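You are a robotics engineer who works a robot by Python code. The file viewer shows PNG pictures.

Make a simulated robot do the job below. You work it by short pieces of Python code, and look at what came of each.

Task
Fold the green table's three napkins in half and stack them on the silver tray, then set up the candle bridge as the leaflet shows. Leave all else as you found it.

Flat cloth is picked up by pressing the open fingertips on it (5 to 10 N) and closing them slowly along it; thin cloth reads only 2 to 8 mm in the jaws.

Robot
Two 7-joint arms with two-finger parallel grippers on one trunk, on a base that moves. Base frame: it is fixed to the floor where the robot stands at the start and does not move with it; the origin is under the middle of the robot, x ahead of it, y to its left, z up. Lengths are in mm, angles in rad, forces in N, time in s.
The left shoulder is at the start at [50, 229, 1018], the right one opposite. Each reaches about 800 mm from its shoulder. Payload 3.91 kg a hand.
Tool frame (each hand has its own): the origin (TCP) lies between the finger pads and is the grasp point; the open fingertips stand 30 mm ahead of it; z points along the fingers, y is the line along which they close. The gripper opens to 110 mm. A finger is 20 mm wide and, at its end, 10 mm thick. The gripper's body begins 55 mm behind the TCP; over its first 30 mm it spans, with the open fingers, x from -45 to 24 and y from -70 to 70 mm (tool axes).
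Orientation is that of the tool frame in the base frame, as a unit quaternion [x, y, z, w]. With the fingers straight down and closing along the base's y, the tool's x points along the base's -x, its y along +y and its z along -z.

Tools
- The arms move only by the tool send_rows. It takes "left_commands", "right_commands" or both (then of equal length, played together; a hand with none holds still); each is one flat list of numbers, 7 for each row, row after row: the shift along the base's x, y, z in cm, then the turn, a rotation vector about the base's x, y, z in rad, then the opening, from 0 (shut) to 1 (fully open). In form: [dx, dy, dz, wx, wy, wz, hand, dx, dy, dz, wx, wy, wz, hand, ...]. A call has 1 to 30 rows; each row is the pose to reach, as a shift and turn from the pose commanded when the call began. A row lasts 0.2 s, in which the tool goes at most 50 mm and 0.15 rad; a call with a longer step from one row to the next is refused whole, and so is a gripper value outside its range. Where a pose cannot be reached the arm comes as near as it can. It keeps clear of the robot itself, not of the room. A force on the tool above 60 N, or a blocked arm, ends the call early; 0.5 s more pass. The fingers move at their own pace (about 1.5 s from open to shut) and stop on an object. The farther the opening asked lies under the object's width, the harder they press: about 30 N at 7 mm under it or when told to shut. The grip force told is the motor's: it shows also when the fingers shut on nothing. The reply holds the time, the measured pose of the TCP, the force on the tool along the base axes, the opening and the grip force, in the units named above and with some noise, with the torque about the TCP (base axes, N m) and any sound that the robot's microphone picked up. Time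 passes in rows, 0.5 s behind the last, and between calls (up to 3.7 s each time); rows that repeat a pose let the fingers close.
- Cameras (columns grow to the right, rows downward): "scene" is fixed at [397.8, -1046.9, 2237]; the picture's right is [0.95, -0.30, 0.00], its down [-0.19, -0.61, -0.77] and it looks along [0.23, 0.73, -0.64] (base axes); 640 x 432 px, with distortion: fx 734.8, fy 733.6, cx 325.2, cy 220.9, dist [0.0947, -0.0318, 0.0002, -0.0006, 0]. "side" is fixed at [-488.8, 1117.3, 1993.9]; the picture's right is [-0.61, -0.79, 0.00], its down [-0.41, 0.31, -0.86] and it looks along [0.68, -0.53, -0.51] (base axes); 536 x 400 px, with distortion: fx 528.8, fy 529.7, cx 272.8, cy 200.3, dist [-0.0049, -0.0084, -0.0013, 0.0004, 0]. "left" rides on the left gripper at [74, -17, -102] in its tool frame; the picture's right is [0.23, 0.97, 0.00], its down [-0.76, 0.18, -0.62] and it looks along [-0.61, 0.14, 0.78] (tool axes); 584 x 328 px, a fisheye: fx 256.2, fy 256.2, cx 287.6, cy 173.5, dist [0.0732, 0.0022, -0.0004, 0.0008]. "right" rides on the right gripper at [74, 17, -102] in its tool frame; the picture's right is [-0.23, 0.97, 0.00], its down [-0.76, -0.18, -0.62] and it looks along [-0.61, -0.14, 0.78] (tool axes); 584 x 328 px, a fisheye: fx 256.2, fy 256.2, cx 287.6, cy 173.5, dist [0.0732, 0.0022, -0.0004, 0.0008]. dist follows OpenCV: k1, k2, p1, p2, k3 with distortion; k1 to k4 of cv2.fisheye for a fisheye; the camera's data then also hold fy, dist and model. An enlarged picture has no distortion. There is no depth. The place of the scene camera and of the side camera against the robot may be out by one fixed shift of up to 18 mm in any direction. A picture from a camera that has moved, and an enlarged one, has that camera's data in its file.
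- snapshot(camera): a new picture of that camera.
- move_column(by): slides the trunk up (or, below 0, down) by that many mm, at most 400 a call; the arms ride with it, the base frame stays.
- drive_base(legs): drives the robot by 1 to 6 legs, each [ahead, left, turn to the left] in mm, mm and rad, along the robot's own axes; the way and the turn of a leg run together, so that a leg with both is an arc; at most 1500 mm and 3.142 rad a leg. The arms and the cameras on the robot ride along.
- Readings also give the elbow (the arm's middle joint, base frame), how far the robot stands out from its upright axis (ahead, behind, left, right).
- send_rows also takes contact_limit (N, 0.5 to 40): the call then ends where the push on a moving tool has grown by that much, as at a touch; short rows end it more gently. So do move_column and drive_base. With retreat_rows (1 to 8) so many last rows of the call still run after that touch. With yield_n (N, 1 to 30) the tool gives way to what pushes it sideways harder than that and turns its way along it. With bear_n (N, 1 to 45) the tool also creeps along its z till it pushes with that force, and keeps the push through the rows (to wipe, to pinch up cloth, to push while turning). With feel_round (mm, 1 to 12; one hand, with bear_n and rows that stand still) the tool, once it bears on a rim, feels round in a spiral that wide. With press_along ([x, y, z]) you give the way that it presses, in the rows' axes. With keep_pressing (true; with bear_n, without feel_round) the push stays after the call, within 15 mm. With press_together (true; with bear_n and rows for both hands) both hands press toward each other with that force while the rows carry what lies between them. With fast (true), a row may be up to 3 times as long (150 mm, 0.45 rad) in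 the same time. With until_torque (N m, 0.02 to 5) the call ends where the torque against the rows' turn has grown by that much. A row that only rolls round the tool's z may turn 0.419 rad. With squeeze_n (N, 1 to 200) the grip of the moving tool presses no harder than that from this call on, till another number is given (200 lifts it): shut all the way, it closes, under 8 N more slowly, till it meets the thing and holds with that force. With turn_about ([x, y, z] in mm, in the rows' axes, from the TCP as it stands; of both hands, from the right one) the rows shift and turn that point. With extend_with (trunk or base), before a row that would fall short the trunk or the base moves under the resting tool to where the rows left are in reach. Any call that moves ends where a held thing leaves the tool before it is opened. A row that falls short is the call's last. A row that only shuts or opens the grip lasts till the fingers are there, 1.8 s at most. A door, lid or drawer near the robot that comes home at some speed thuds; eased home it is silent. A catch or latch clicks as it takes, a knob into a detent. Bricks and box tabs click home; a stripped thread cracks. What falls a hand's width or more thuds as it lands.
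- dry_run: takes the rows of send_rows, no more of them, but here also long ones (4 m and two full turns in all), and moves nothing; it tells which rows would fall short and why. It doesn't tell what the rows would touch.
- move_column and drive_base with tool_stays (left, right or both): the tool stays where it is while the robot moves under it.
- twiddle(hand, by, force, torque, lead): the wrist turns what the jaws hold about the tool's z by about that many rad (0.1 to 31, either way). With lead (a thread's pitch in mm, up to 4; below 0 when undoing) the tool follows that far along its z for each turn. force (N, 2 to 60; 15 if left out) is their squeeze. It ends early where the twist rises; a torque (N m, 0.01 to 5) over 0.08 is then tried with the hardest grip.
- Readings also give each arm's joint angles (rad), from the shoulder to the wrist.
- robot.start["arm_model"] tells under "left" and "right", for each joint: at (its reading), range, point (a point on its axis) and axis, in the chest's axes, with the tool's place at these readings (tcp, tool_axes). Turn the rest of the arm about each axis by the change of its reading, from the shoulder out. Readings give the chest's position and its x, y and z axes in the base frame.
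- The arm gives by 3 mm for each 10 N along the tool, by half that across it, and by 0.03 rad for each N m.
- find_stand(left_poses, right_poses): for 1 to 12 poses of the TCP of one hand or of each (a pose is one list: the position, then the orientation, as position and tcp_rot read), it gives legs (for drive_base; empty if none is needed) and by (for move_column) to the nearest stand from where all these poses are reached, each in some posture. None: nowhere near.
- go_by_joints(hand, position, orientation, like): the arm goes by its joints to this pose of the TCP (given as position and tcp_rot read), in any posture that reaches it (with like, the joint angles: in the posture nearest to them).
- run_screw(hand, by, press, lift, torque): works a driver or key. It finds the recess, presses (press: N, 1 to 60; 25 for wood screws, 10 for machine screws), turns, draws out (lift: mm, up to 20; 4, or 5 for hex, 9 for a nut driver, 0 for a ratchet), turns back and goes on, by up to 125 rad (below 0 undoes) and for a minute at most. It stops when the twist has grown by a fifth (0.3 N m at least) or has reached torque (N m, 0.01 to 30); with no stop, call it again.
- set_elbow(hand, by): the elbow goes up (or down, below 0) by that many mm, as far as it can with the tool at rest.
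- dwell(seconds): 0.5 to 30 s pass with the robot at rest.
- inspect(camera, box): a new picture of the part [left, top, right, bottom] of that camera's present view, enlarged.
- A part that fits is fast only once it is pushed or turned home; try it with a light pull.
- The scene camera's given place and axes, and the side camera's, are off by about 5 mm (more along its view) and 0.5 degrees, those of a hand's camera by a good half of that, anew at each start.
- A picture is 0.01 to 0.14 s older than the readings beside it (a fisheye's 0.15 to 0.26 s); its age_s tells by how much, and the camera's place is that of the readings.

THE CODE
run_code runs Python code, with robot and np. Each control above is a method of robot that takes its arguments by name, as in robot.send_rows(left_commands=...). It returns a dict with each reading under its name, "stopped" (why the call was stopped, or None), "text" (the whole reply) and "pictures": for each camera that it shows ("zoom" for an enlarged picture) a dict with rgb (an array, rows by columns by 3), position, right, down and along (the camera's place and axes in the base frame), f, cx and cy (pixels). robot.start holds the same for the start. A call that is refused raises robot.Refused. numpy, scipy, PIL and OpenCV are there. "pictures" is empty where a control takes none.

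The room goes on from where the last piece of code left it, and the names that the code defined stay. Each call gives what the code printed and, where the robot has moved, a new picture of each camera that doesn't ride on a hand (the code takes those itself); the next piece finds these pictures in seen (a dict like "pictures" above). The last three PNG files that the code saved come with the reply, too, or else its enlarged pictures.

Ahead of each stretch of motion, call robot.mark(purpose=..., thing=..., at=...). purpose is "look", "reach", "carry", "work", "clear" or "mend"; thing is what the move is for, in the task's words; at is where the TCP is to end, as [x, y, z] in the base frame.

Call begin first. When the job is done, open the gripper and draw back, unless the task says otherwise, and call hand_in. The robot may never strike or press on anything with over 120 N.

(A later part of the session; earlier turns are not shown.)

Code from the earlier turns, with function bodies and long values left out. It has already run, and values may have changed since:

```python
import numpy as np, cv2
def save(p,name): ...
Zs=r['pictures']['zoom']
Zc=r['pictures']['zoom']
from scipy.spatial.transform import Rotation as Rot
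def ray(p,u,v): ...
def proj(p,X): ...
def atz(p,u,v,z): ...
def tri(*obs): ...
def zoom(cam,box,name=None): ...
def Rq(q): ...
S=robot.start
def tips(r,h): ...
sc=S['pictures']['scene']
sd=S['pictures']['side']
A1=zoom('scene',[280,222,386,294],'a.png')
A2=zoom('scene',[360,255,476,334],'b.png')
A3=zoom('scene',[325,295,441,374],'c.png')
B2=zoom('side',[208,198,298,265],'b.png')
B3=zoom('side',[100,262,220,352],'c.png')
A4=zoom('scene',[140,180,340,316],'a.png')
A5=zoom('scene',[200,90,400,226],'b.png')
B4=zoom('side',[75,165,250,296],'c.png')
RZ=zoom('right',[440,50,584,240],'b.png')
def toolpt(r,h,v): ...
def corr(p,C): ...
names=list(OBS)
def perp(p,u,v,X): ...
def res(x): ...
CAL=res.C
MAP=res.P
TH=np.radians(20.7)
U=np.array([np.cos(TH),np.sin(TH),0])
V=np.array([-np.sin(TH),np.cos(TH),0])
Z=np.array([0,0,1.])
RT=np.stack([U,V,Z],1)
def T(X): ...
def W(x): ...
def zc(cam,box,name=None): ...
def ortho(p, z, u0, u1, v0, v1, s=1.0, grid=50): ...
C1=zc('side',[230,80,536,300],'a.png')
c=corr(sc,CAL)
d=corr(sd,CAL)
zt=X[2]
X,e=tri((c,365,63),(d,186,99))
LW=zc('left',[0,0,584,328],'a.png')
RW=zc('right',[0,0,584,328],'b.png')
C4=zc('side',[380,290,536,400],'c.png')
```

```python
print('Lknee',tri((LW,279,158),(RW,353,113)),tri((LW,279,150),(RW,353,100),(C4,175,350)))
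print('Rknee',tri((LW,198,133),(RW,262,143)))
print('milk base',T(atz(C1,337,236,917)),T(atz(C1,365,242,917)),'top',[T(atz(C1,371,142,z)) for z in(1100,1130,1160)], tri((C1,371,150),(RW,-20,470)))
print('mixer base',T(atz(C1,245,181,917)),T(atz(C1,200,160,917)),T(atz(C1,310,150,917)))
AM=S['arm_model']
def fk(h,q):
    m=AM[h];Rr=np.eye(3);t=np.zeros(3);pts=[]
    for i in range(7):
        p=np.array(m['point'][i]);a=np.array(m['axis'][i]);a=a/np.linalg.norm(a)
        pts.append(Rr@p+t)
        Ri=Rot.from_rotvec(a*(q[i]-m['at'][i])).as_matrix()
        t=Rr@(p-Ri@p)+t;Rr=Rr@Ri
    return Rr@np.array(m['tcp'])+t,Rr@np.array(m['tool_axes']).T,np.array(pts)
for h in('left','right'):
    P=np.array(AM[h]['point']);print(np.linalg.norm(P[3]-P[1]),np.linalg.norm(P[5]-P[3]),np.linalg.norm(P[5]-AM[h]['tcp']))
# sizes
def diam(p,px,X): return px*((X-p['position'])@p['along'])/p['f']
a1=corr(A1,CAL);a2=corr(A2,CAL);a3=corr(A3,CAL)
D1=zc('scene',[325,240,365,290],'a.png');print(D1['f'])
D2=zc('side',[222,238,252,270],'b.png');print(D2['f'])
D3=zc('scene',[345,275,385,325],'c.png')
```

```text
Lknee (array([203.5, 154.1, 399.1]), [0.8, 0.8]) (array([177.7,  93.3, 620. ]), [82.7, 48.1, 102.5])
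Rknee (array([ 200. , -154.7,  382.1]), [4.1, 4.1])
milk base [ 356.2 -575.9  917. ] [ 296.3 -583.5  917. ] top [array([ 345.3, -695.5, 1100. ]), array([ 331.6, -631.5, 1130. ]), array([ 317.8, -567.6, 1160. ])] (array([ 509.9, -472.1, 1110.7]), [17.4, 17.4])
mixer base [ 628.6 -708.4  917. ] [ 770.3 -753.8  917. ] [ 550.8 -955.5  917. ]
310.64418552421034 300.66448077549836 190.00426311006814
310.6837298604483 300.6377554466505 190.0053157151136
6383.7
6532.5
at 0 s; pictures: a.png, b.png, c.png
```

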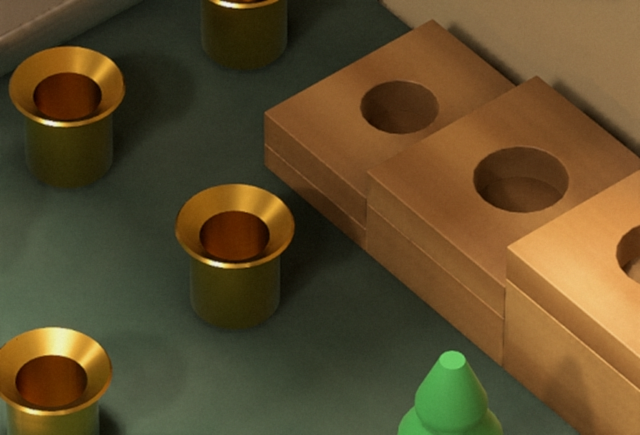

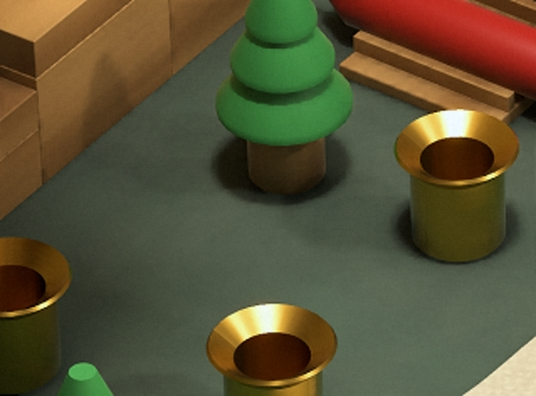

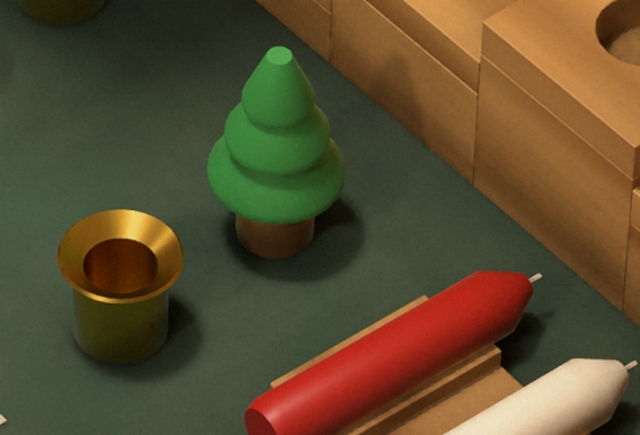

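```python
print('cup rim',diam(D1,120,MAP['cupC']),'body',diam(D1,90,MAP['cupC']),'bore',diam(D1,70,MAP['cupC']),diam(D3,74,MAP['cupE']))
print('hole1',diam(D1,96,MAP['h1']),'hole0',diam(D1,78,MAP['h0']))
print('tree skirt',diam(D3,138,MAP['tree2']),'mid',diam(D3,106,MAP['tree2']),'upper',diam(D3,73,MAP['tree2']),'top',diam(D3,26,MAP['tree2']),'trunk',diam(D3,78,MAP['tree2']))
def zon(p,u,v,X,off=np.zeros(3)):
    o,d=ray(p,u,v);X=np.array(X)+off
    t=((X-o)[:2]@d[:2])/(d[:2]@d[:2]);return (o+t*d)[2]
print('tree z: skirt',zon(D3,276,172,MAP['tree2']),'mid',zon(D3,277,132,MAP['tree2']),'up',zon(D3,279,98,MAP['tree2']),'bottom',zon(D3,275,231,MAP['tree2']))
print('cup: bore z',zon(D3,121,265,MAP['cupE']),'bottom',zon(D3,121,330,MAP['cupE']))
print('plate',zon(D1,265,114,atz(D1,265,114,830.3)),zon(D1,265,143,atz(D1,265,114,830.3)),zon(D1,265,166,atz(D1,265,114,830.3)),T(atz(D1,265,114,830.3)))
b2=corr(B2,CAL);print('h6',T(atz(b2,275,70,830.3)),'end',T(atz(b2,337,68,830.3)))
print('candle',diam(a3,43,MAP['bot1']))
a4=corr(A4,CAL);b3=corr(B3,CAL)
for a,b in[((290,88),(243,358)),((462,243),(489,128)),((432,19),(65,262)),((610,161),(328,56))]: print('tray',T(tri((a4,*a),(b3,*b))[0]),tri((a4,*a),(b3,*b))[1])
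save(np.vstack([ortho(a4,818,800,1060,100,450,2),ortho(b3,818,800,1060,100,450,2)]),'a.png')
save(np.vstack([ortho(a3,822,800,980,-400,-140,3),ortho(b2,822,800,980,-400,-140,3)]),'b.png')
```

```text
cup rim 37.845575536717774 body 28.384181652538334 bore 22.076585729752036 22.00352597691442
hole1 30.44363722367464 hole0 25.268191237650022
tree skirt 41.071472487398296 mid 31.5476527801755 upper 21.726213707101998 top 7.73810351211852 trunk 23.21431053635556
tree z: skirt 832.6950055810014 mid 849.9834317465679 up 864.5411490191414 bottom 806.8331386584457
cup: bore z 834.7250734492218 bottom 806.2680422383692
plate 830.2999999999997 817.444731392874 807.1752203477661 [962.2  49.2 830.3]
h6 [ 998.6 -367.1  830.3] end [ 962.6 -392.5  830.3]
candle 19.554810280533992
tray [839.9 416.9 823.3] [0.9, 0.9]
tray [841.4 139.8 824.3] [0.1, 0.1]
tray [1006.8  417.1  826.8] [0.9, 0.9]
tray [1005.7  139.   827.7] [2.5, 2.5]
at 0 s; pictures: a.png, b.png
```

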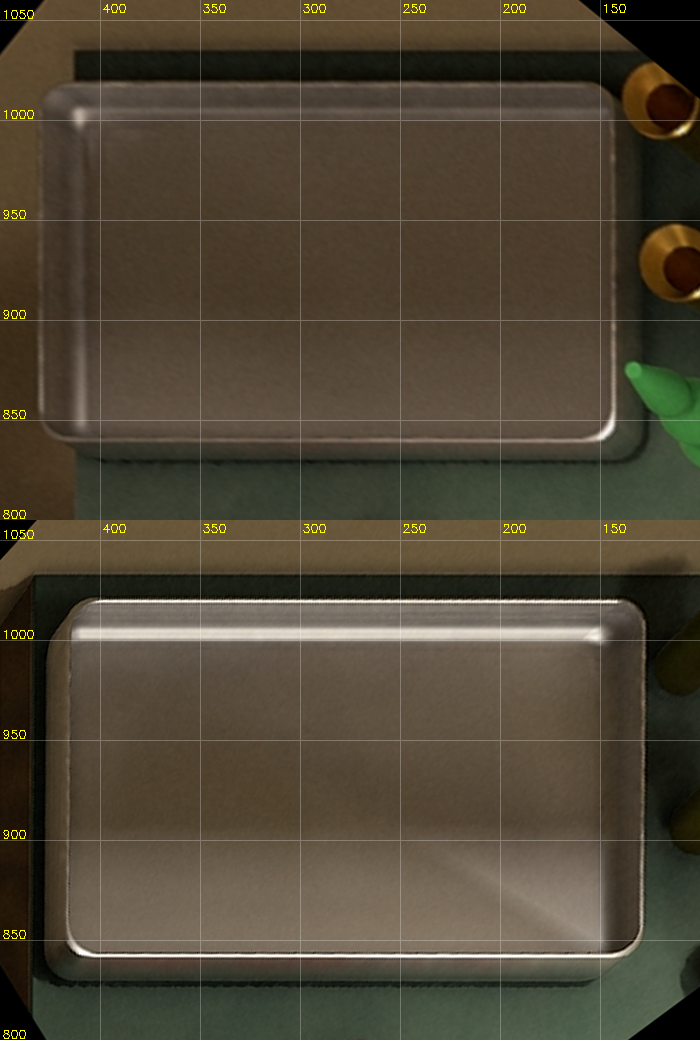

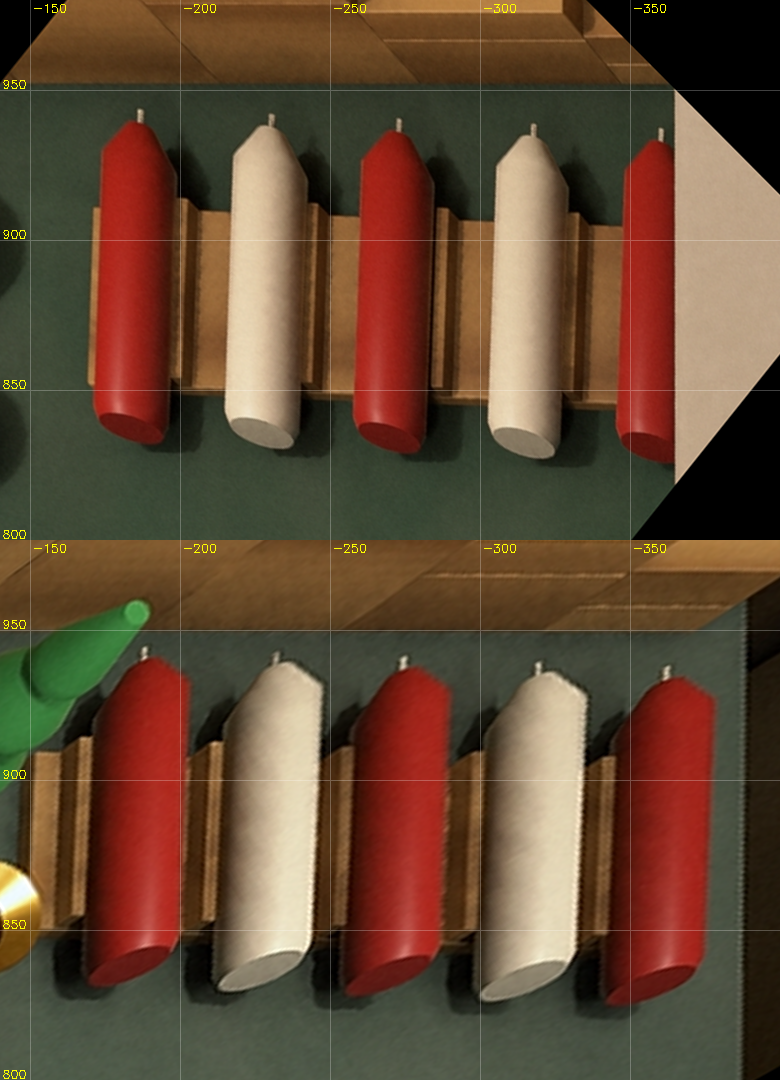

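```python
from scipy.interpolate import PchipInterpolator
ST=dict(S)
def upd(r):
    for k,v in r.items():
        if k not in('pictures',): ST[k]=v
    return r
def pose(h,r=None):
    r=r or ST
    return T(r[h+'_position']),RT.T@Rq(r[h+'_tcp_rot'])
def base(r=None):
    r=r or ST;b=r['robot x, y, heading'];p=T([b[0],b[1],0]);return np.array([p[0],p[1],np.degrees(b[2]-TH)])
def Rz(d): return Rot.from_euler('z',d,degrees=True).as_matrix()
def Rv(d): return Rot.from_euler('y',d,degrees=True).as_matrix()
def Ru(d): return Rot.from_euler('x',d,degrees=True).as_matrix()
def ONap(phi,yaw=0):  # camera to the left, closing along u, fingers leaning to the wall by phi
    return Rz(yaw)@Rv(-phi)@np.array([[0,1,0],[1,0,0],[0,0,-1.]]).T
def OTop(phi,yaw=0):  # camera on the wall side / on top, closing along v
    return Rz(yaw)@Rv(-phi)@np.array([[1,0,0],[0,-1,0],[0,0,-1.]]).T
def tip2tcp(p,R): return np.array(p,float)-30*R[:,2]
def plan(wps,step=35,rstep=0.12,ease=True,hold=0,start=None,nmin=2):
    """wps: {hand:[(pos,R,open_mm or None),...]} table frame -> {hand: list of (pos,R,open)}"""
    K={}
    for h,w in wps.items():
        p,R=pose(h) if start is None else start[h][:2]
        g=GR[h] if start is None else start[h][2]
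        L=[(p,R,g)]
        for a in w: L.append((np.array(a[0],float),a[1],L[-1][2] if len(a)<3 or a[2] is None else a[2]))
        K[h]=L
    n=len(next(iter(K.values())));c=[0]
    for i in range(1,n):
        c.append(c[-1]+max(0.3,max(max(np.linalg.norm(L[i][0]-L[i-1][0])/step,Rot.from_matrix(L[i][1]@L[i-1][1].T).magnitude()/rstep) for L in K.values())))
    c=np.array(c);N=max(nmin,int(np.ceil(c[-1]+(1.5 if ease else 0))))
    while True:
        t=np.arange(1,N+1)/N
        if ease:
            a=min(0.5,2.0/N);vm=1/(1-a)
            s=np.where(t<a,vm*t*t/(2*a),np.where(t>1-a,1-vm*(1-t)**2/(2*a),vm*(t-a/2)))
        else: s=t
        s=s*c[-1];out={};ok=True
        for h,L in K.items():
            P=PchipInterpolator(c,np.array([l[0] for l in L]))(s)
            Rm=L[len(L)//2][1]
            Rm=(Rot.from_rotvec(Rot.from_matrix(L[-1][1]@L[0][1].T).as_rotvec()/2).as_matrix()@L[0][1]) if len(L)==2 else Rm
            rv=PchipInterpolator(c,np.array([Rot.from_matrix(l[1]@Rm.T).as_rotvec() for l in L]))(s)
            G=np.interp(s,c,[l[2] for l in L])
            o=[(P[i],Rot.from_rotvec(rv[i]).as_matrix()@Rm,G[i]) for i in range(N)]
            pr=L[0]
            for x in o:
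                if np.linalg.norm(x[0]-pr[0])>48 or Rot.from_matrix(x[1]@pr[1].T).magnitude()>0.146: ok=False
                pr=x
            out[h]=o+[o[-1]]*hold
        if ok: return out
        N+=1
GR={'left':110.,'right':110.}
def torows(h,o,p0=None,R0=None):
    if p0 is None: p0,R0=pose(h)
    rows=[]
    for p,R,g in o:
        rows+=list(W(p-p0)/10)+list(RT@Rot.from_matrix(R@R0.T).as_rotvec())+[float(np.clip(g/110,0,1))]
    return [float(x) for x in rows]
def show(hs=('left','right')):
    for h in hs:
        p,R=pose(h);print(h,'tcp',p,'tip',p+30*R[:,2],'z',R[:,2].round(3).tolist(),'w',ST[h+'_gripper_width'],'gf',ST[h+'_gripper_force'],'F',T(ST[h+'_wrist_force']),'elb',T(ST[h+'_elbow']),'q',ST[h+'_joint angles'])
    print('t',ST['t'],'base',base(),'chest z',ST['chest position'][2],'stopped',ST['stopped'])
def run(o,**kw):
    n=len(next(iter(o.values())));assert n<=30,n
    r=upd(robot.send_rows(**{h+'_commands':torows(h,x) for h,x in o.items()},**kw))
    for h,x in o.items(): GR[h]=x[-1][2]
    for l in r['text'].split('\n'):
        if not any(l.startswith(k) for k in('t:','left_','right_','trunk travel','robot x','stands out','chest ')): print('  >',l)
    return r
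def dry(o,stand=None):
    o2={}
    for h,x in o.items():
        if stand is not None:
            b=base();Rr=Rz(b[2]-stand[2])
            x=[(Rr@(p-[stand[0],stand[1],0])+[b[0],b[1],0],Rr@R,g) for p,R,g in x]
        o2[h+'_commands']=torows(h,x)
    return robot.dry_run(**o2)
def napposes(vc,u,z,phi,sep=170): 
    R=ONap(phi);return {'left':(tip2tcp([u,vc+sep/2,z],R),R,45),'right':(tip2tcp([u,vc-sep/2,z],R),R,45)}
def seq(*ps): return {h:[p[h] for p in ps] for h in ps[0]}
o=seq(napposes(276,672,900,0),napposes(276,672,806,0),napposes(276,672,945,20),napposes(279,1000,940,55),napposes(279,884,820,45),napposes(279,780,930,20),napposes(7,672,900,0),napposes(7,672,806,0))
r=dry(o,(290,150,0));print(r['text']);print(r.keys())
o=seq(napposes(-265,672,900,0),napposes(-265,672,806,0),napposes(-265,672,950,0))
r=dry(o,(290,-40,-10));print(r['text'])
print('plant',T(atz(LW,545,25,0)))
```

```text
every row is in reach
dict_keys(['stopped', 'text', 'every row is in reach', 'pictures'])
every row is in reach
plant [ -45.6 1227.1    0. ]
at 0 s; pictures: scene, side
```

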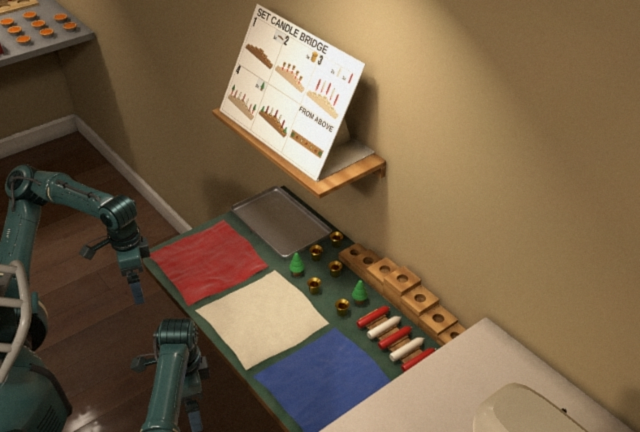

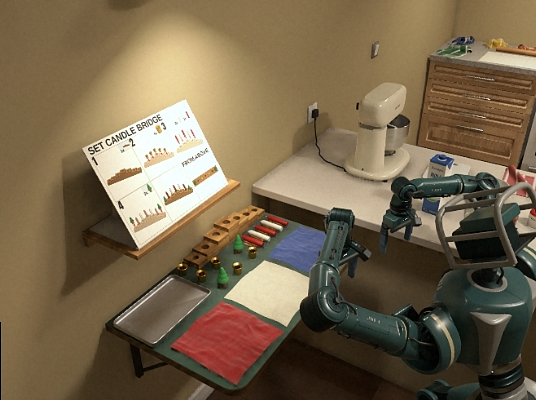

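```python
def leg(u,v,hd):
    b=base();th=np.radians(hd-b[2]);d=Rz(-b[2])@np.array([u-b[0],v-b[1],0])
    d=Rz(-np.degrees(th)/2)@d/(np.sinc(th/2/np.pi))
    return [float(d[0]),float(d[1]),float(th)]
def mark(purpose,thing,p): robot.mark(purpose=purpose,thing=thing,at=[float(x) for x in W(p)])
def drive(u,v,hd,**kw):
    l=leg(u,v,hd);print('leg',l)
    r=upd(robot.drive_base(legs=[l],**kw))
    for l in r['text'].split('\n'):
        if not any(l.startswith(k) for k in('t:','left_','right_','trunk travel','robot x','chest ')): print('  >',l)
    return r
mark('reach','red napkin',[674,361,836])
r=drive(285,150,0);show()
```

```text
leg [256.43844293688875, 199.7220885528659, 0.3592831551628262]
  > stands out: [450.0, 300.0, 540.0, 430.0]
left tcp [ 617.1  387.8 1045.9] tip [ 617.3  387.6 1015.9] z [0.005, -0.005, -1.0] w 110.0 gf 0.1 F [0.5 0.5 0.3] elb [ 429.6  619.3 1184.9] q [2.637, 0.941, -2.086, 2.002, 2.253, -1.691, 0.942]
right tcp [681.1  56.8 999.3] tip [681.3  57.  969.3] z [0.005, 0.005, -1.0] w 110.0 gf 0.1 F [0.2 0.2 0. ] elb [ 573.5 -222.1 1142.9] q [2.046, 0.541, -1.599, 1.78, -1.129, 1.689, -1.881]
t 2.6 base [279.7 148.9   0.1] chest z 1017.8 stopped None
at 3 s; pictures: scene, side
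```

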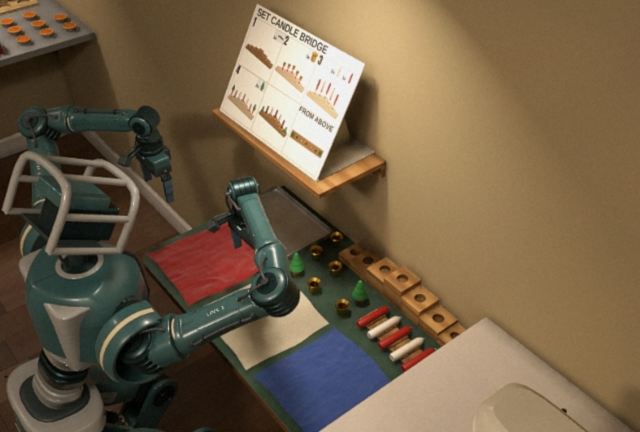

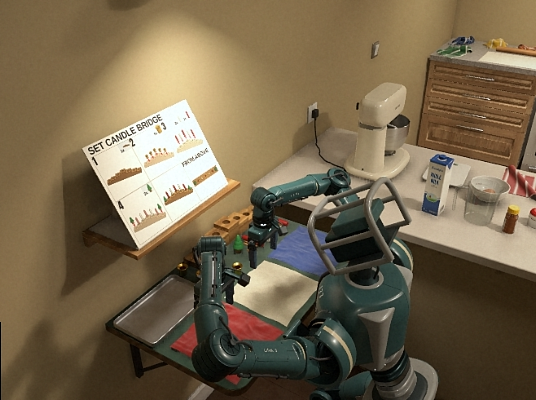

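```python
def two(pl,pr,phi,g,yaw=0):
    R=ONap(phi,yaw);return {'left':(tip2tcp(pl,R),R,g),'right':(tip2tcp(pr,R),R,g)}
GL=np.array([674,361,0.]);GRt=np.array([666,191,0.]);yw=-2.5
o=plan(seq(two(GL+[0,0,880],GRt+[0,-4,880],0,50,yw),two(GL+[0,0,822],GRt+[0,0,822],0,46,yw)),step=35,rstep=0.13)
print(len(o['left']),dry(o)['text'])
mark('reach','red napkin',GL+[0,0,852])
r=run(o);show()
def snap(cam,name=None):
    p=robot.snapshot(camera=cam)['pictures'][cam];p['cam']=cam
    if name: save(p,name)
    return corr(p,CAL) if cam in('scene','side') else p
PL=snap('left','a.png');PR=snap('right','b.png')
Zx=zc('scene',[130,170,330,320],'c.png')
```

```text
25 every row is in reach
  > left joints allow a turn about the tool's z of: [2.443, -3.665]
  > right joints allow a turn about the tool's z of: [3.665, -2.967]
left tcp [674.6 361.1 851.2] tip [674.5 361.1 821.2] z [-0.003, 0.001, -1.0] w 47.6 gf 0.1 F [0.5 0.2 0.5] elb [ 516.5  608.7 1103.9] q [2.047, 0.89, -2.058, 2.058, 1.787, -1.346, -0.546]
right tcp [666.6 191.2 851.9] tip [666.6 191.3 821.9] z [-0.001, 0.002, -1.0] w 47.8 gf 0.1 F [-0.  -0.1 -0.1] elb [ 613.3  -88.4 1140.1] q [2.002, 0.091, -1.953, 1.691, -1.154, 1.21, -0.087]
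t 8.0 base [280.  149.1   0.1] chest z 1016.8 stopped None
at 8 s; pictures: scene, side, a.png, b.png, c.png
```

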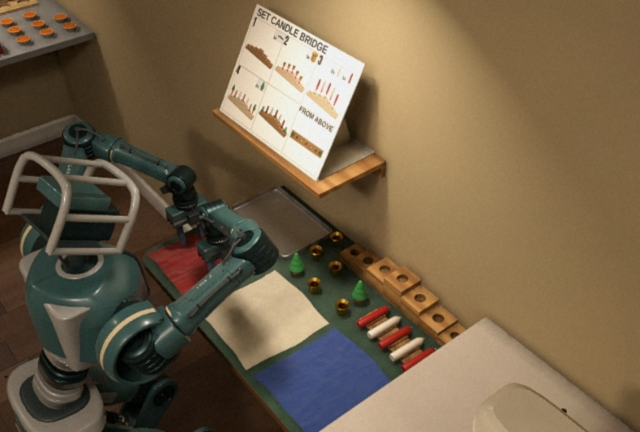

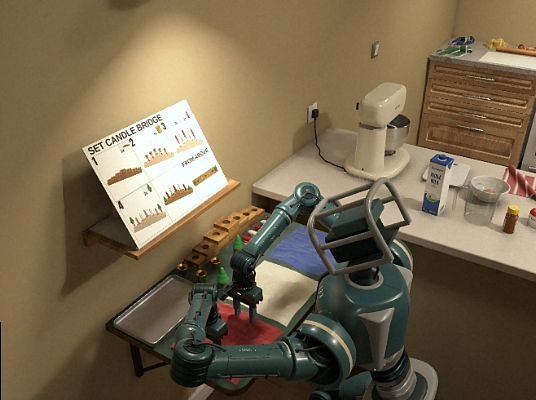

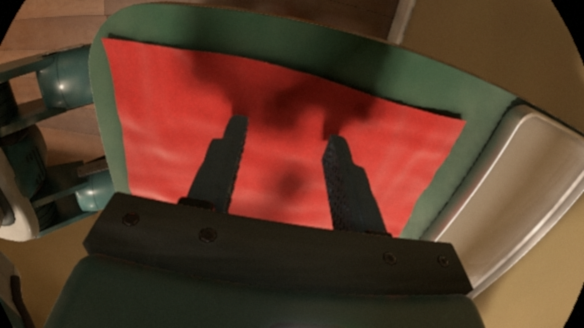

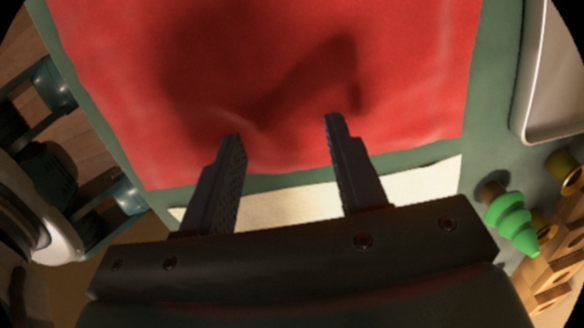

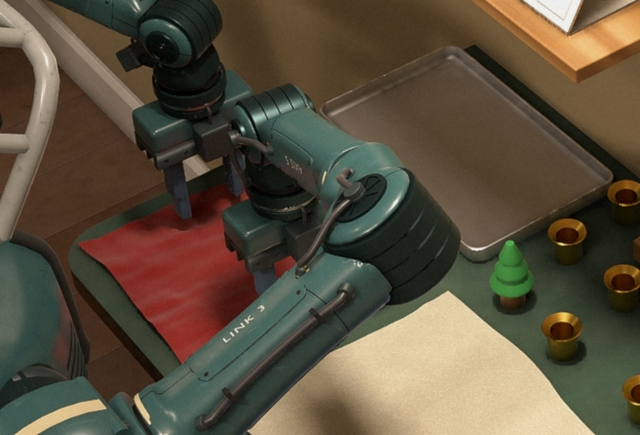

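```python
print('L: near corner',T(atz(PL,103,38,809)),'far corner',T(atz(PL,466,121,811)))
print('R: near corner',T(atz(PR,146,191,806)),'far corner',T(atz(PR,463,137,810)))
for h,P in(('left',PL),('right',PR)):
    print(h,proj(P,[toolpt(ST,h,[10,s*ST[h+'_gripper_width']/2,30]) for s in(-1,1)]).tolist())
save(np.hstack([ortho(PL,808,500,850,100,450,1.6),ortho(PR,808,500,850,100,450,1.6)]),'a.png')
zoom('left',[200,90,380,190],'b.png');zoom('right',[200,90,380,190],'c.png')
```

```text
L: near corner [554.3 403.2 809. ] far corner [794.7 392.7 811. ]
R: near corner [532.6 164.8 806. ] far corner [787.9 153.2 810. ]
left [[250.31793055314205, 110.82808889051054], [330.7244080767642, 127.80022006713997]]
right [[245.44089615415282, 128.87812054706853], [326.2611718703019, 112.12525355579814]]
at 8 s; pictures: a.png, b.png, c.png
```

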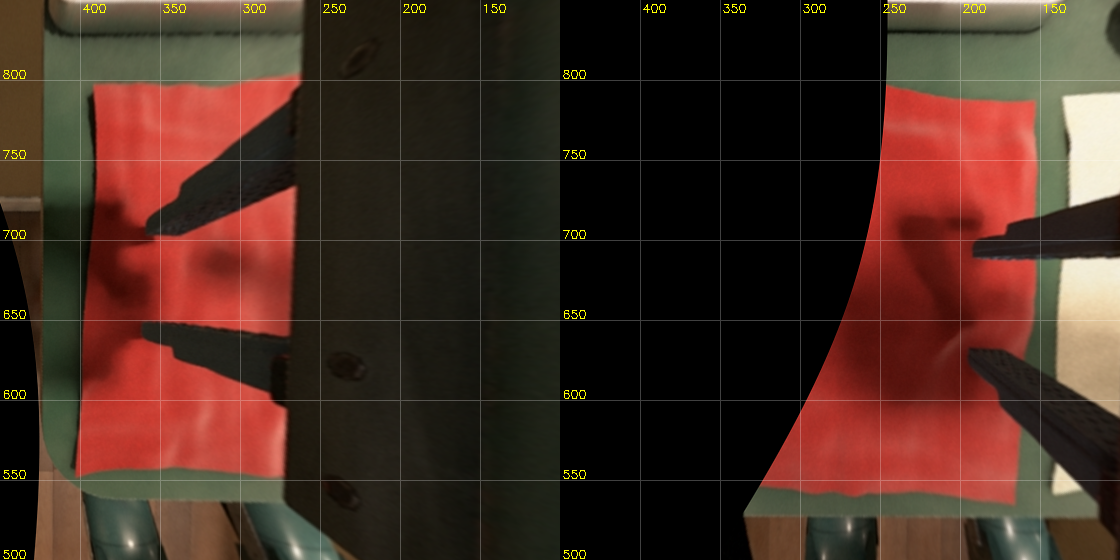

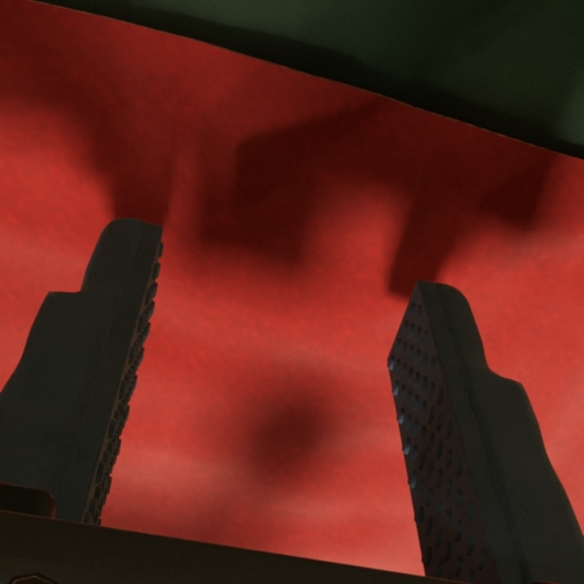

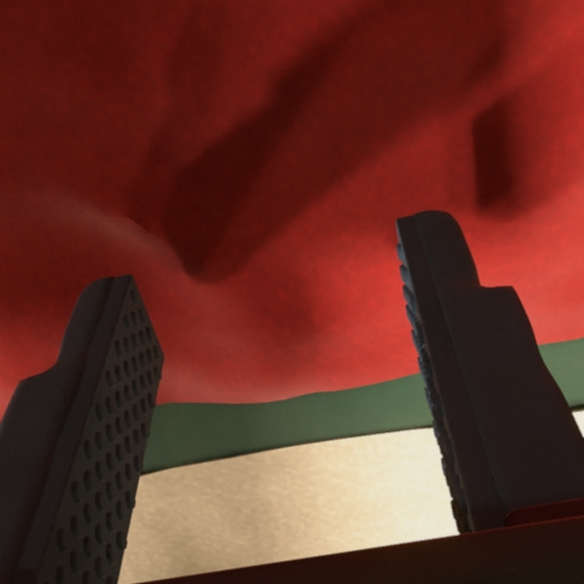

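```python
def pinch(dz=5,nb=7,nc=11,f=7):
    o={}
    for h in('left','right'):
        p,R=pose(h);g=GR[h];L=[(p-[0,0,dz/2],R,g)]+[(p-[0,0,dz],R,g)]*nb
        L+=[(p-[0,0,dz],R,g*(1-(i+1)/nc)) for i in range(nc)]+[(p-[0,0,dz],R,0)]*2
        o[h]=L
    return run(o,bear_n=f)
mark('work','red napkin',GL+[0,0,836])
r=pinch();show()
PL=snap('left','a.png');PR=snap('right','b.png')
Zx=zc('scene',[130,170,330,320],'c.png')
```

```text
> left joints allow a turn about the tool's z of: [2.443, -3.665]
  > right joints allow a turn about the tool's z of: [3.665, -2.967]
left tcp [674.2 360.6 830.7] tip [674.4 360.6 800.7] z [0.006, 0.002, -1.0] w 1.9 gf 30.2 F [0.4 1.1 6.8] elb [ 520.7  608.3 1095. ] q [1.997, 0.888, -2.068, 2.066, 1.728, -1.307, -0.527]
right tcp [665.8 191.4 833.4] tip [665.9 191.4 803.4] z [0.002, 0.001, -1.0] w 2.0 gf 29.7 F [-0.3 -0.8  6.2] elb [ 616.6  -85.4 1130. ] q [1.97, 0.08, -1.976, 1.698, -1.192, 1.178, -0.07]
t 14.6 base [280.  149.1   0.1] chest z 1016.8 stopped None
at 15 s; pictures: scene, side, a.png, b.png, c.png
```

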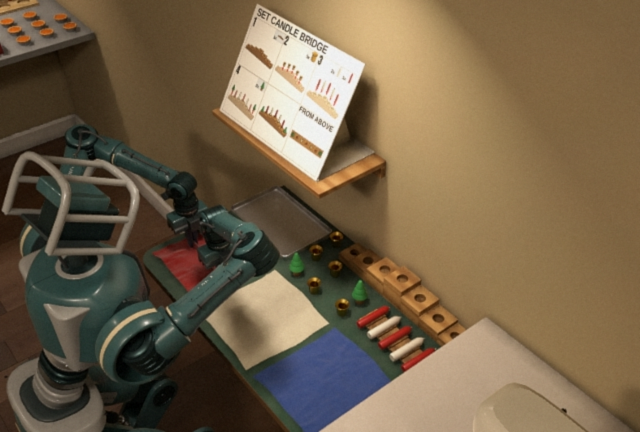

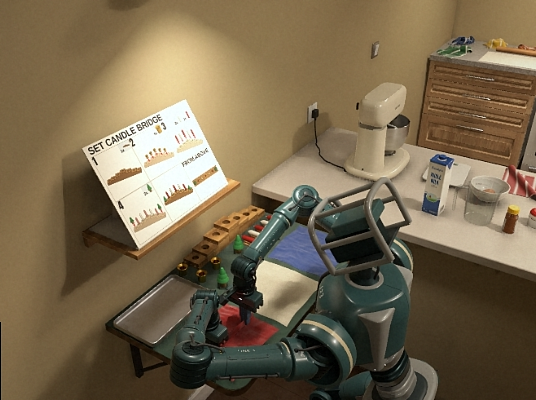

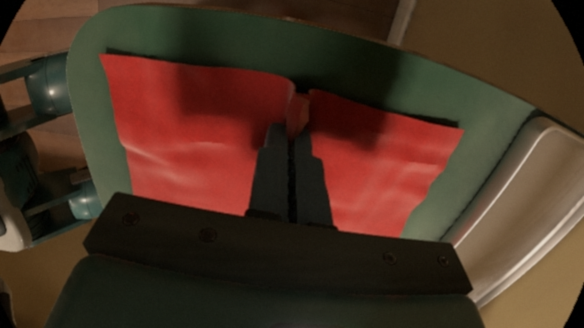

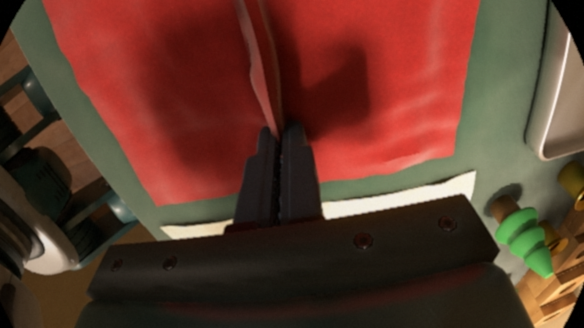

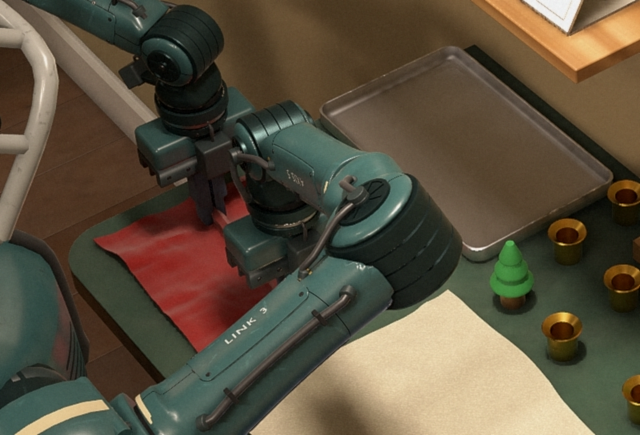

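```python
def tipof(h):
    p,R=pose(h);return p+30*R[:,2]
tl,tr=tipof('left'),tipof('right')
def nap(u,z,phi,g=0,vc=279,sep=169,dzl=-2.5): return two([u,vc+sep/2,z+dzl],[u,vc-sep/2,z],phi,g)
o=plan(seq(two(tl+[0,0,60],tr+[0,0,60],0,0,yw),two(tl+[3,0,122],tr+[5,0,122],8,0,yw*0.7),nap(770,945,35)),step=22,rstep=0.09)
print(len(o['left']),dry(o)['text'])
mark('carry','red napkin',[753,363,967])
r=run(o);show()
PL=snap('left','a.png');PR=snap('right','b.png')
Zx=zc('side',[100,230,300,380],'c.png')
```

```text
13 every row is in reach
  > left joints allow a turn about the tool's z of: [2.618, -3.316]
  > right joints allow a turn about the tool's z of: [2.967, -2.967]
left tcp [753.  363.5 963.9] tip [770.1 363.5 939.3] z [0.571, -0.001, -0.821] w 1.9 gf 30.5 F [ 0.5 -0.9 -0.8] elb [ 488.8  620.3 1127.9] q [2.203, 0.949, -1.948, 2.117, 1.391, -1.258, -0.38]
right tcp [753.2 194.8 966.1] tip [770.4 194.6 941.5] z [0.573, -0.007, -0.819] w 2.0 gf 30.1 F [0.2 0.9 0.1] elb [ 569.3  -80.5 1213.9] q [2.278, 0.065, -1.979, 1.703, -1.522, 1.166, 0.045]
t 17.8 base [280.  149.1   0.1] chest z 1018.2 stopped None
at 19 s; pictures: scene, side, a.png, b.png, c.png
```

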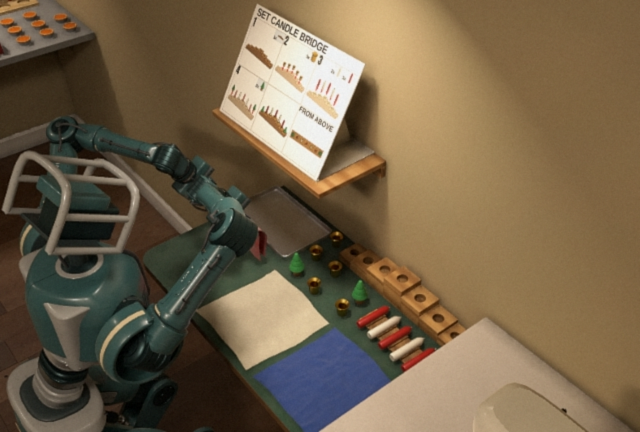

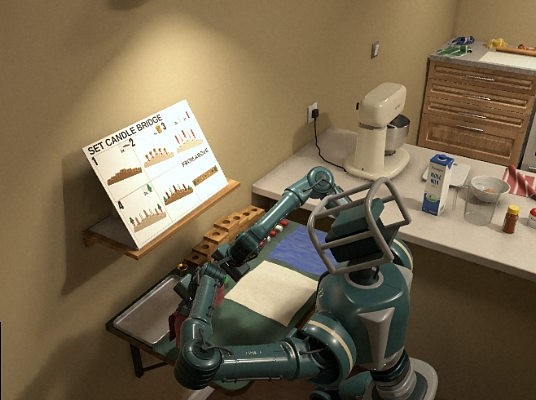

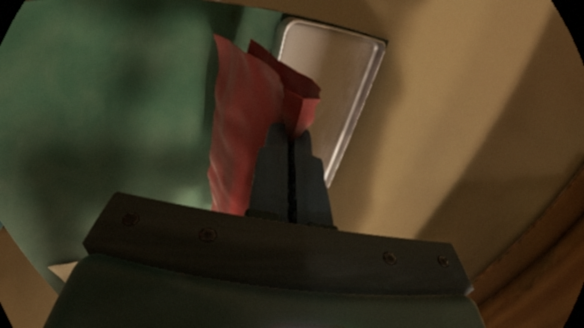

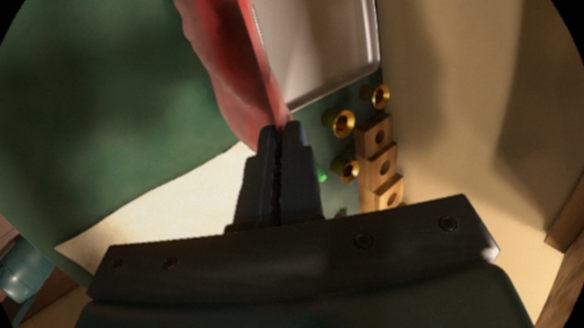

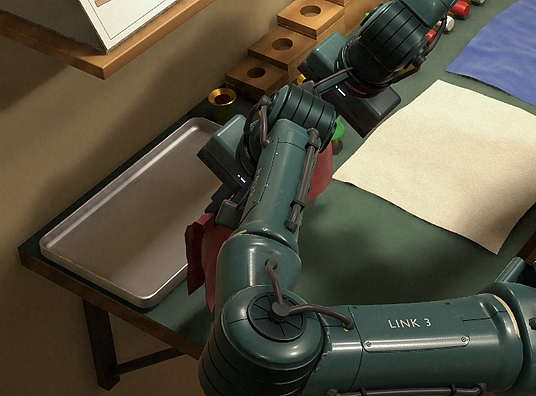

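```python
Zy=zc('side',[150,290,210,360],'a.png')
Zw=zc('scene',[225,205,295,275],'b.png')
Lz=zoom('left',[190,10,350,160],'c.png')
X,e=tri((PL,251,39),(Zx,189,295));print(T(X),e)
X,e=tri((PL,215,35),(Zx,210,312));print(T(X),e)
for uv in[(251,39),(215,35)]:
    o_,d_=ray(PL,*uv);o_=T(o_);d_=T(d_);print([o_+d_*(v-o_[1])/d_[1] for v in(400,410)],[o_+d_*(z-o_[2])/d_[2] for z in(820,835)])
```

```text
[796.9 393.5 831.1] [0.3, 0.3]
[767.2 393.3 820.4] [0.5, 0.5]
[array([779.2, 400. , 861.9]), array([753. , 410. , 908.9])] [array([802.7, 391.1, 820. ]), array([794.3, 394.3, 835. ])]
[array([753.2, 400. , 854.6]), array([733.9, 410. , 903.6])] [array([766.9, 392.9, 820. ]), array([761., 396., 835.])]
at 19 s; pictures: a.png, b.png, c.png
```

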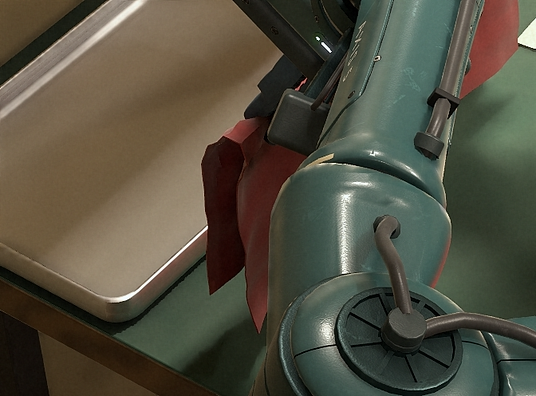

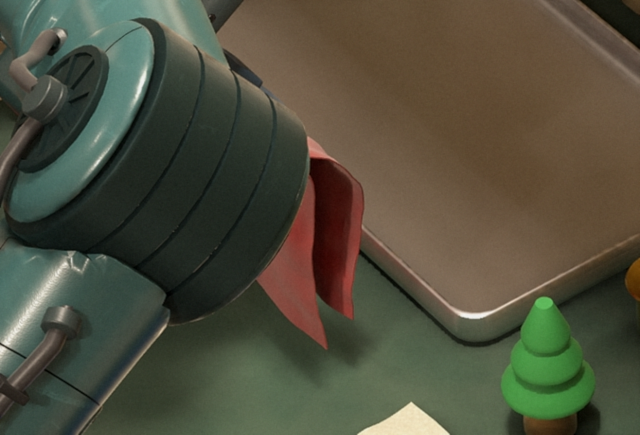

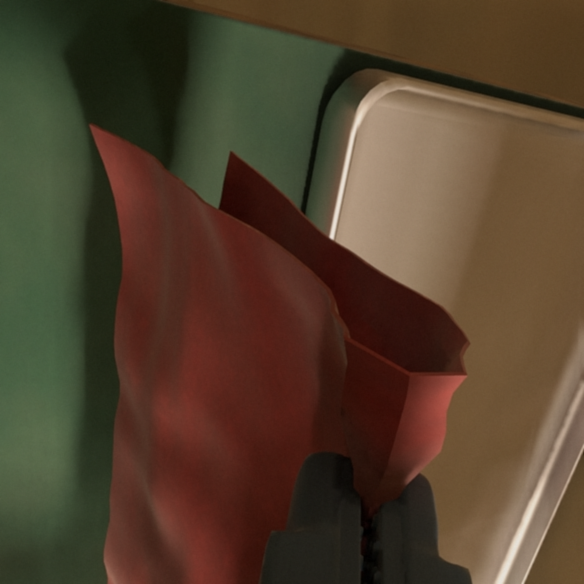

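```python
o=plan(seq(nap(822,960,43),nap(930,955,53),nap(978,932,55)),step=22,rstep=0.09)
print(len(o['left']),dry(o)['text'])
mark('carry','red napkin',[953,363,949])
r=run(o);show()
PL=snap('left','a.png');PR=snap('right','b.png')
Zx=zc('side',[90,250,230,355],'c.png')
```

```text
11 every row is in reach
  > left joints allow a turn about the tool's z of: [2.793, -4.887]
  > right joints allow a turn about the tool's z of: [3.665, -2.793]
left tcp [953.9 362.2 947. ] tip [978.4 362.1 929.7] z [0.816, -0.005, -0.578] w 1.9 gf 30.2 F [ 0.4 -3.4 -0.9] elb [ 569.8  554.5 1099.1] q [1.923, 0.658, -1.979, 1.501, 0.998, -0.826, -0.396]
right tcp [953.2 195.5 948.8] tip [977.8 195.8 931.6] z [0.819, 0.012, -0.573] w 2.0 gf 29.6 F [ 0.3  3.1 -0.2] elb [ 611.5  -31.1 1133.1] q [1.997, -0.103, -2.182, 1.075, -1.874, 0.869, -0.112]
t 21.5 base [280.  149.1   0.1] chest z 1017.3 stopped None
at 22 s; pictures: scene, side, a.png, b.png, c.png
```

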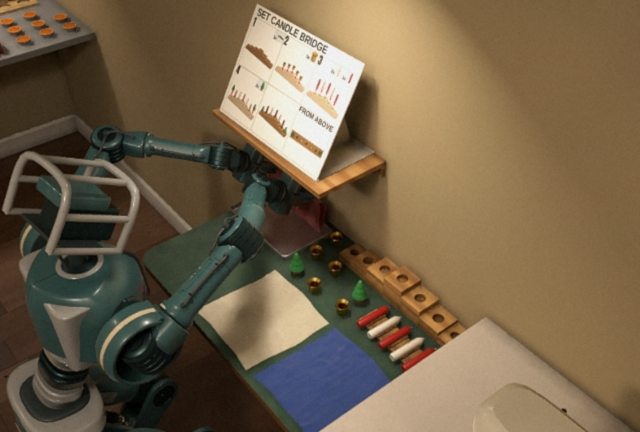

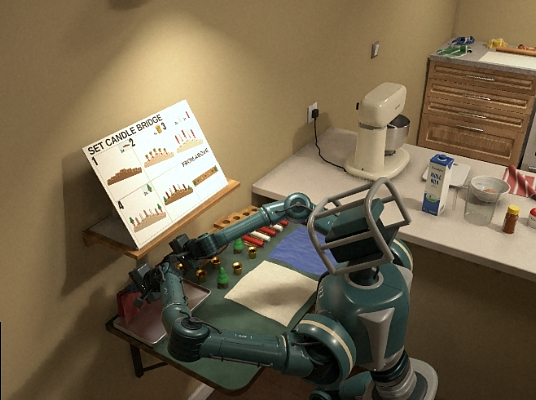

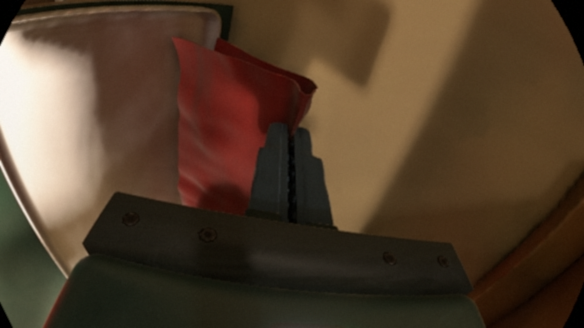

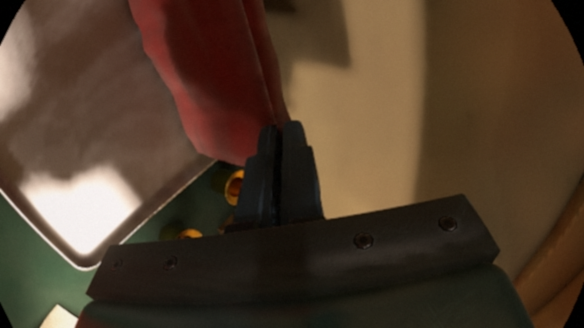

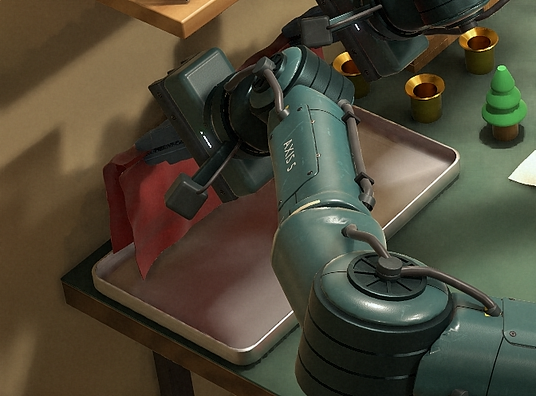

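```python
for a,b in[((173,38),(144,279)),((218,38),(113,253))]:
    X,e=tri((PL,*a),(Zx,*b));print(T(X),e)
Zw=zc('scene',[275,185,355,260],'b.png')
print(T(atz(PR,196,151,815)),T(atz(PR,196,151,825)))
```

```text
[981.1 389.2 806.9] [0.8, 0.8]
[1015.7  389.5  820.4] [0.5, 0.5]
[974.7 164.5 815. ] [970.  169.6 825. ]
at 22 s; pictures: b.png
```

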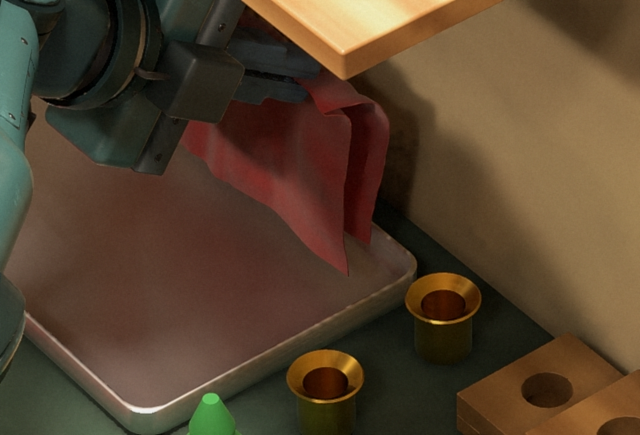

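```python
o=plan(seq(nap(961,908,52,sep=166),nap(925,866,45,sep=165),nap(897,835,38,sep=165),nap(881,822,35,sep=165)),step=13,rstep=0.06)
print(len(o['left']),dry(o)['text'])
mark('work','red napkin',[864,361,845])
r=run(o);show()
PL=snap('left','a.png');PR=snap('right','b.png')
Zx=zc('side',[90,250,230,355],'c.png')
```

```text
13 every row is in reach
  > left joints allow a turn about the tool's z of: [2.618, -3.665]
  > right joints allow a turn about the tool's z of: [3.142, -2.793]
left tcp [862.8 362.7 843.1] tip [880.1 362.8 818.6] z [0.575, 0.003, -0.818] w 1.9 gf 30.0 F [ 0.7 -2.9 -0.5] elb [ 558.2  575.  1084.1] q [1.887, 0.738, -2.063, 1.724, 1.18, -0.946, -0.403]
right tcp [863.5 195.5 846.9] tip [880.8 195.3 822.3] z [0.575, -0.005, -0.818] w 2.0 gf 29.6 F [0.4 2.5 0. ] elb [ 619.6  -45.9 1118.1] q [1.937, -0.052, -2.155, 1.309, -1.691, 0.972, -0.099]
t 25.0 base [280.  149.1   0.1] chest z 1017.8 stopped None
at 25 s; pictures: scene, side, a.png, b.png, c.png
```

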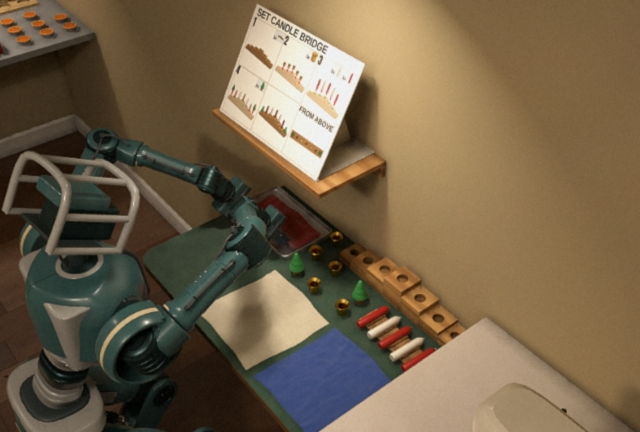

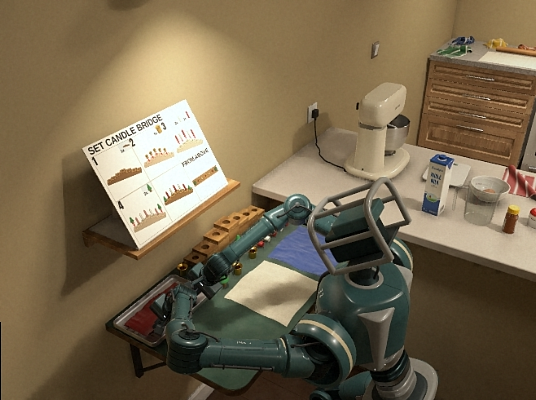

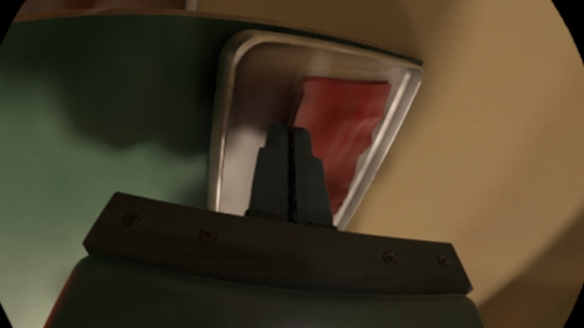

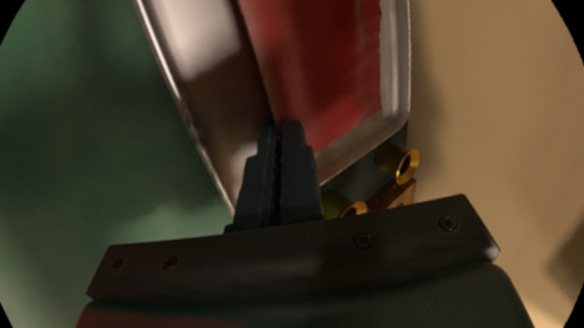

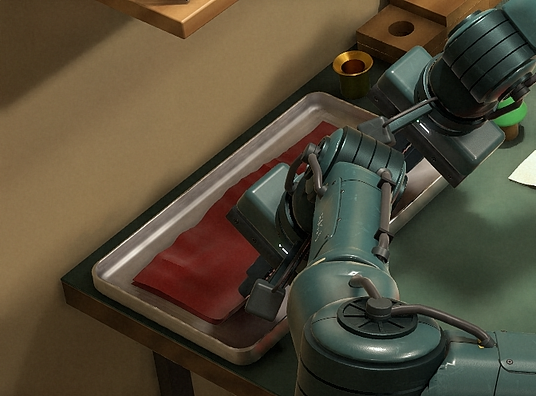

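```python
save(np.hstack([ortho(PL,808,800,1060,110,450,1.8),ortho(PR,808,800,1060,110,450,1.8)]),'a.png')
Zw=zc('scene',[240,180,340,260]);save(np.hstack([ortho(Zx,809,800,1060,110,450,1.8),ortho(Zw,809,800,1060,110,450,1.8)]),'b.png')
zoom('left',[250,50,420,170],'c.png')
```

```text
at 25 s; pictures: a.png, b.png, c.png
```

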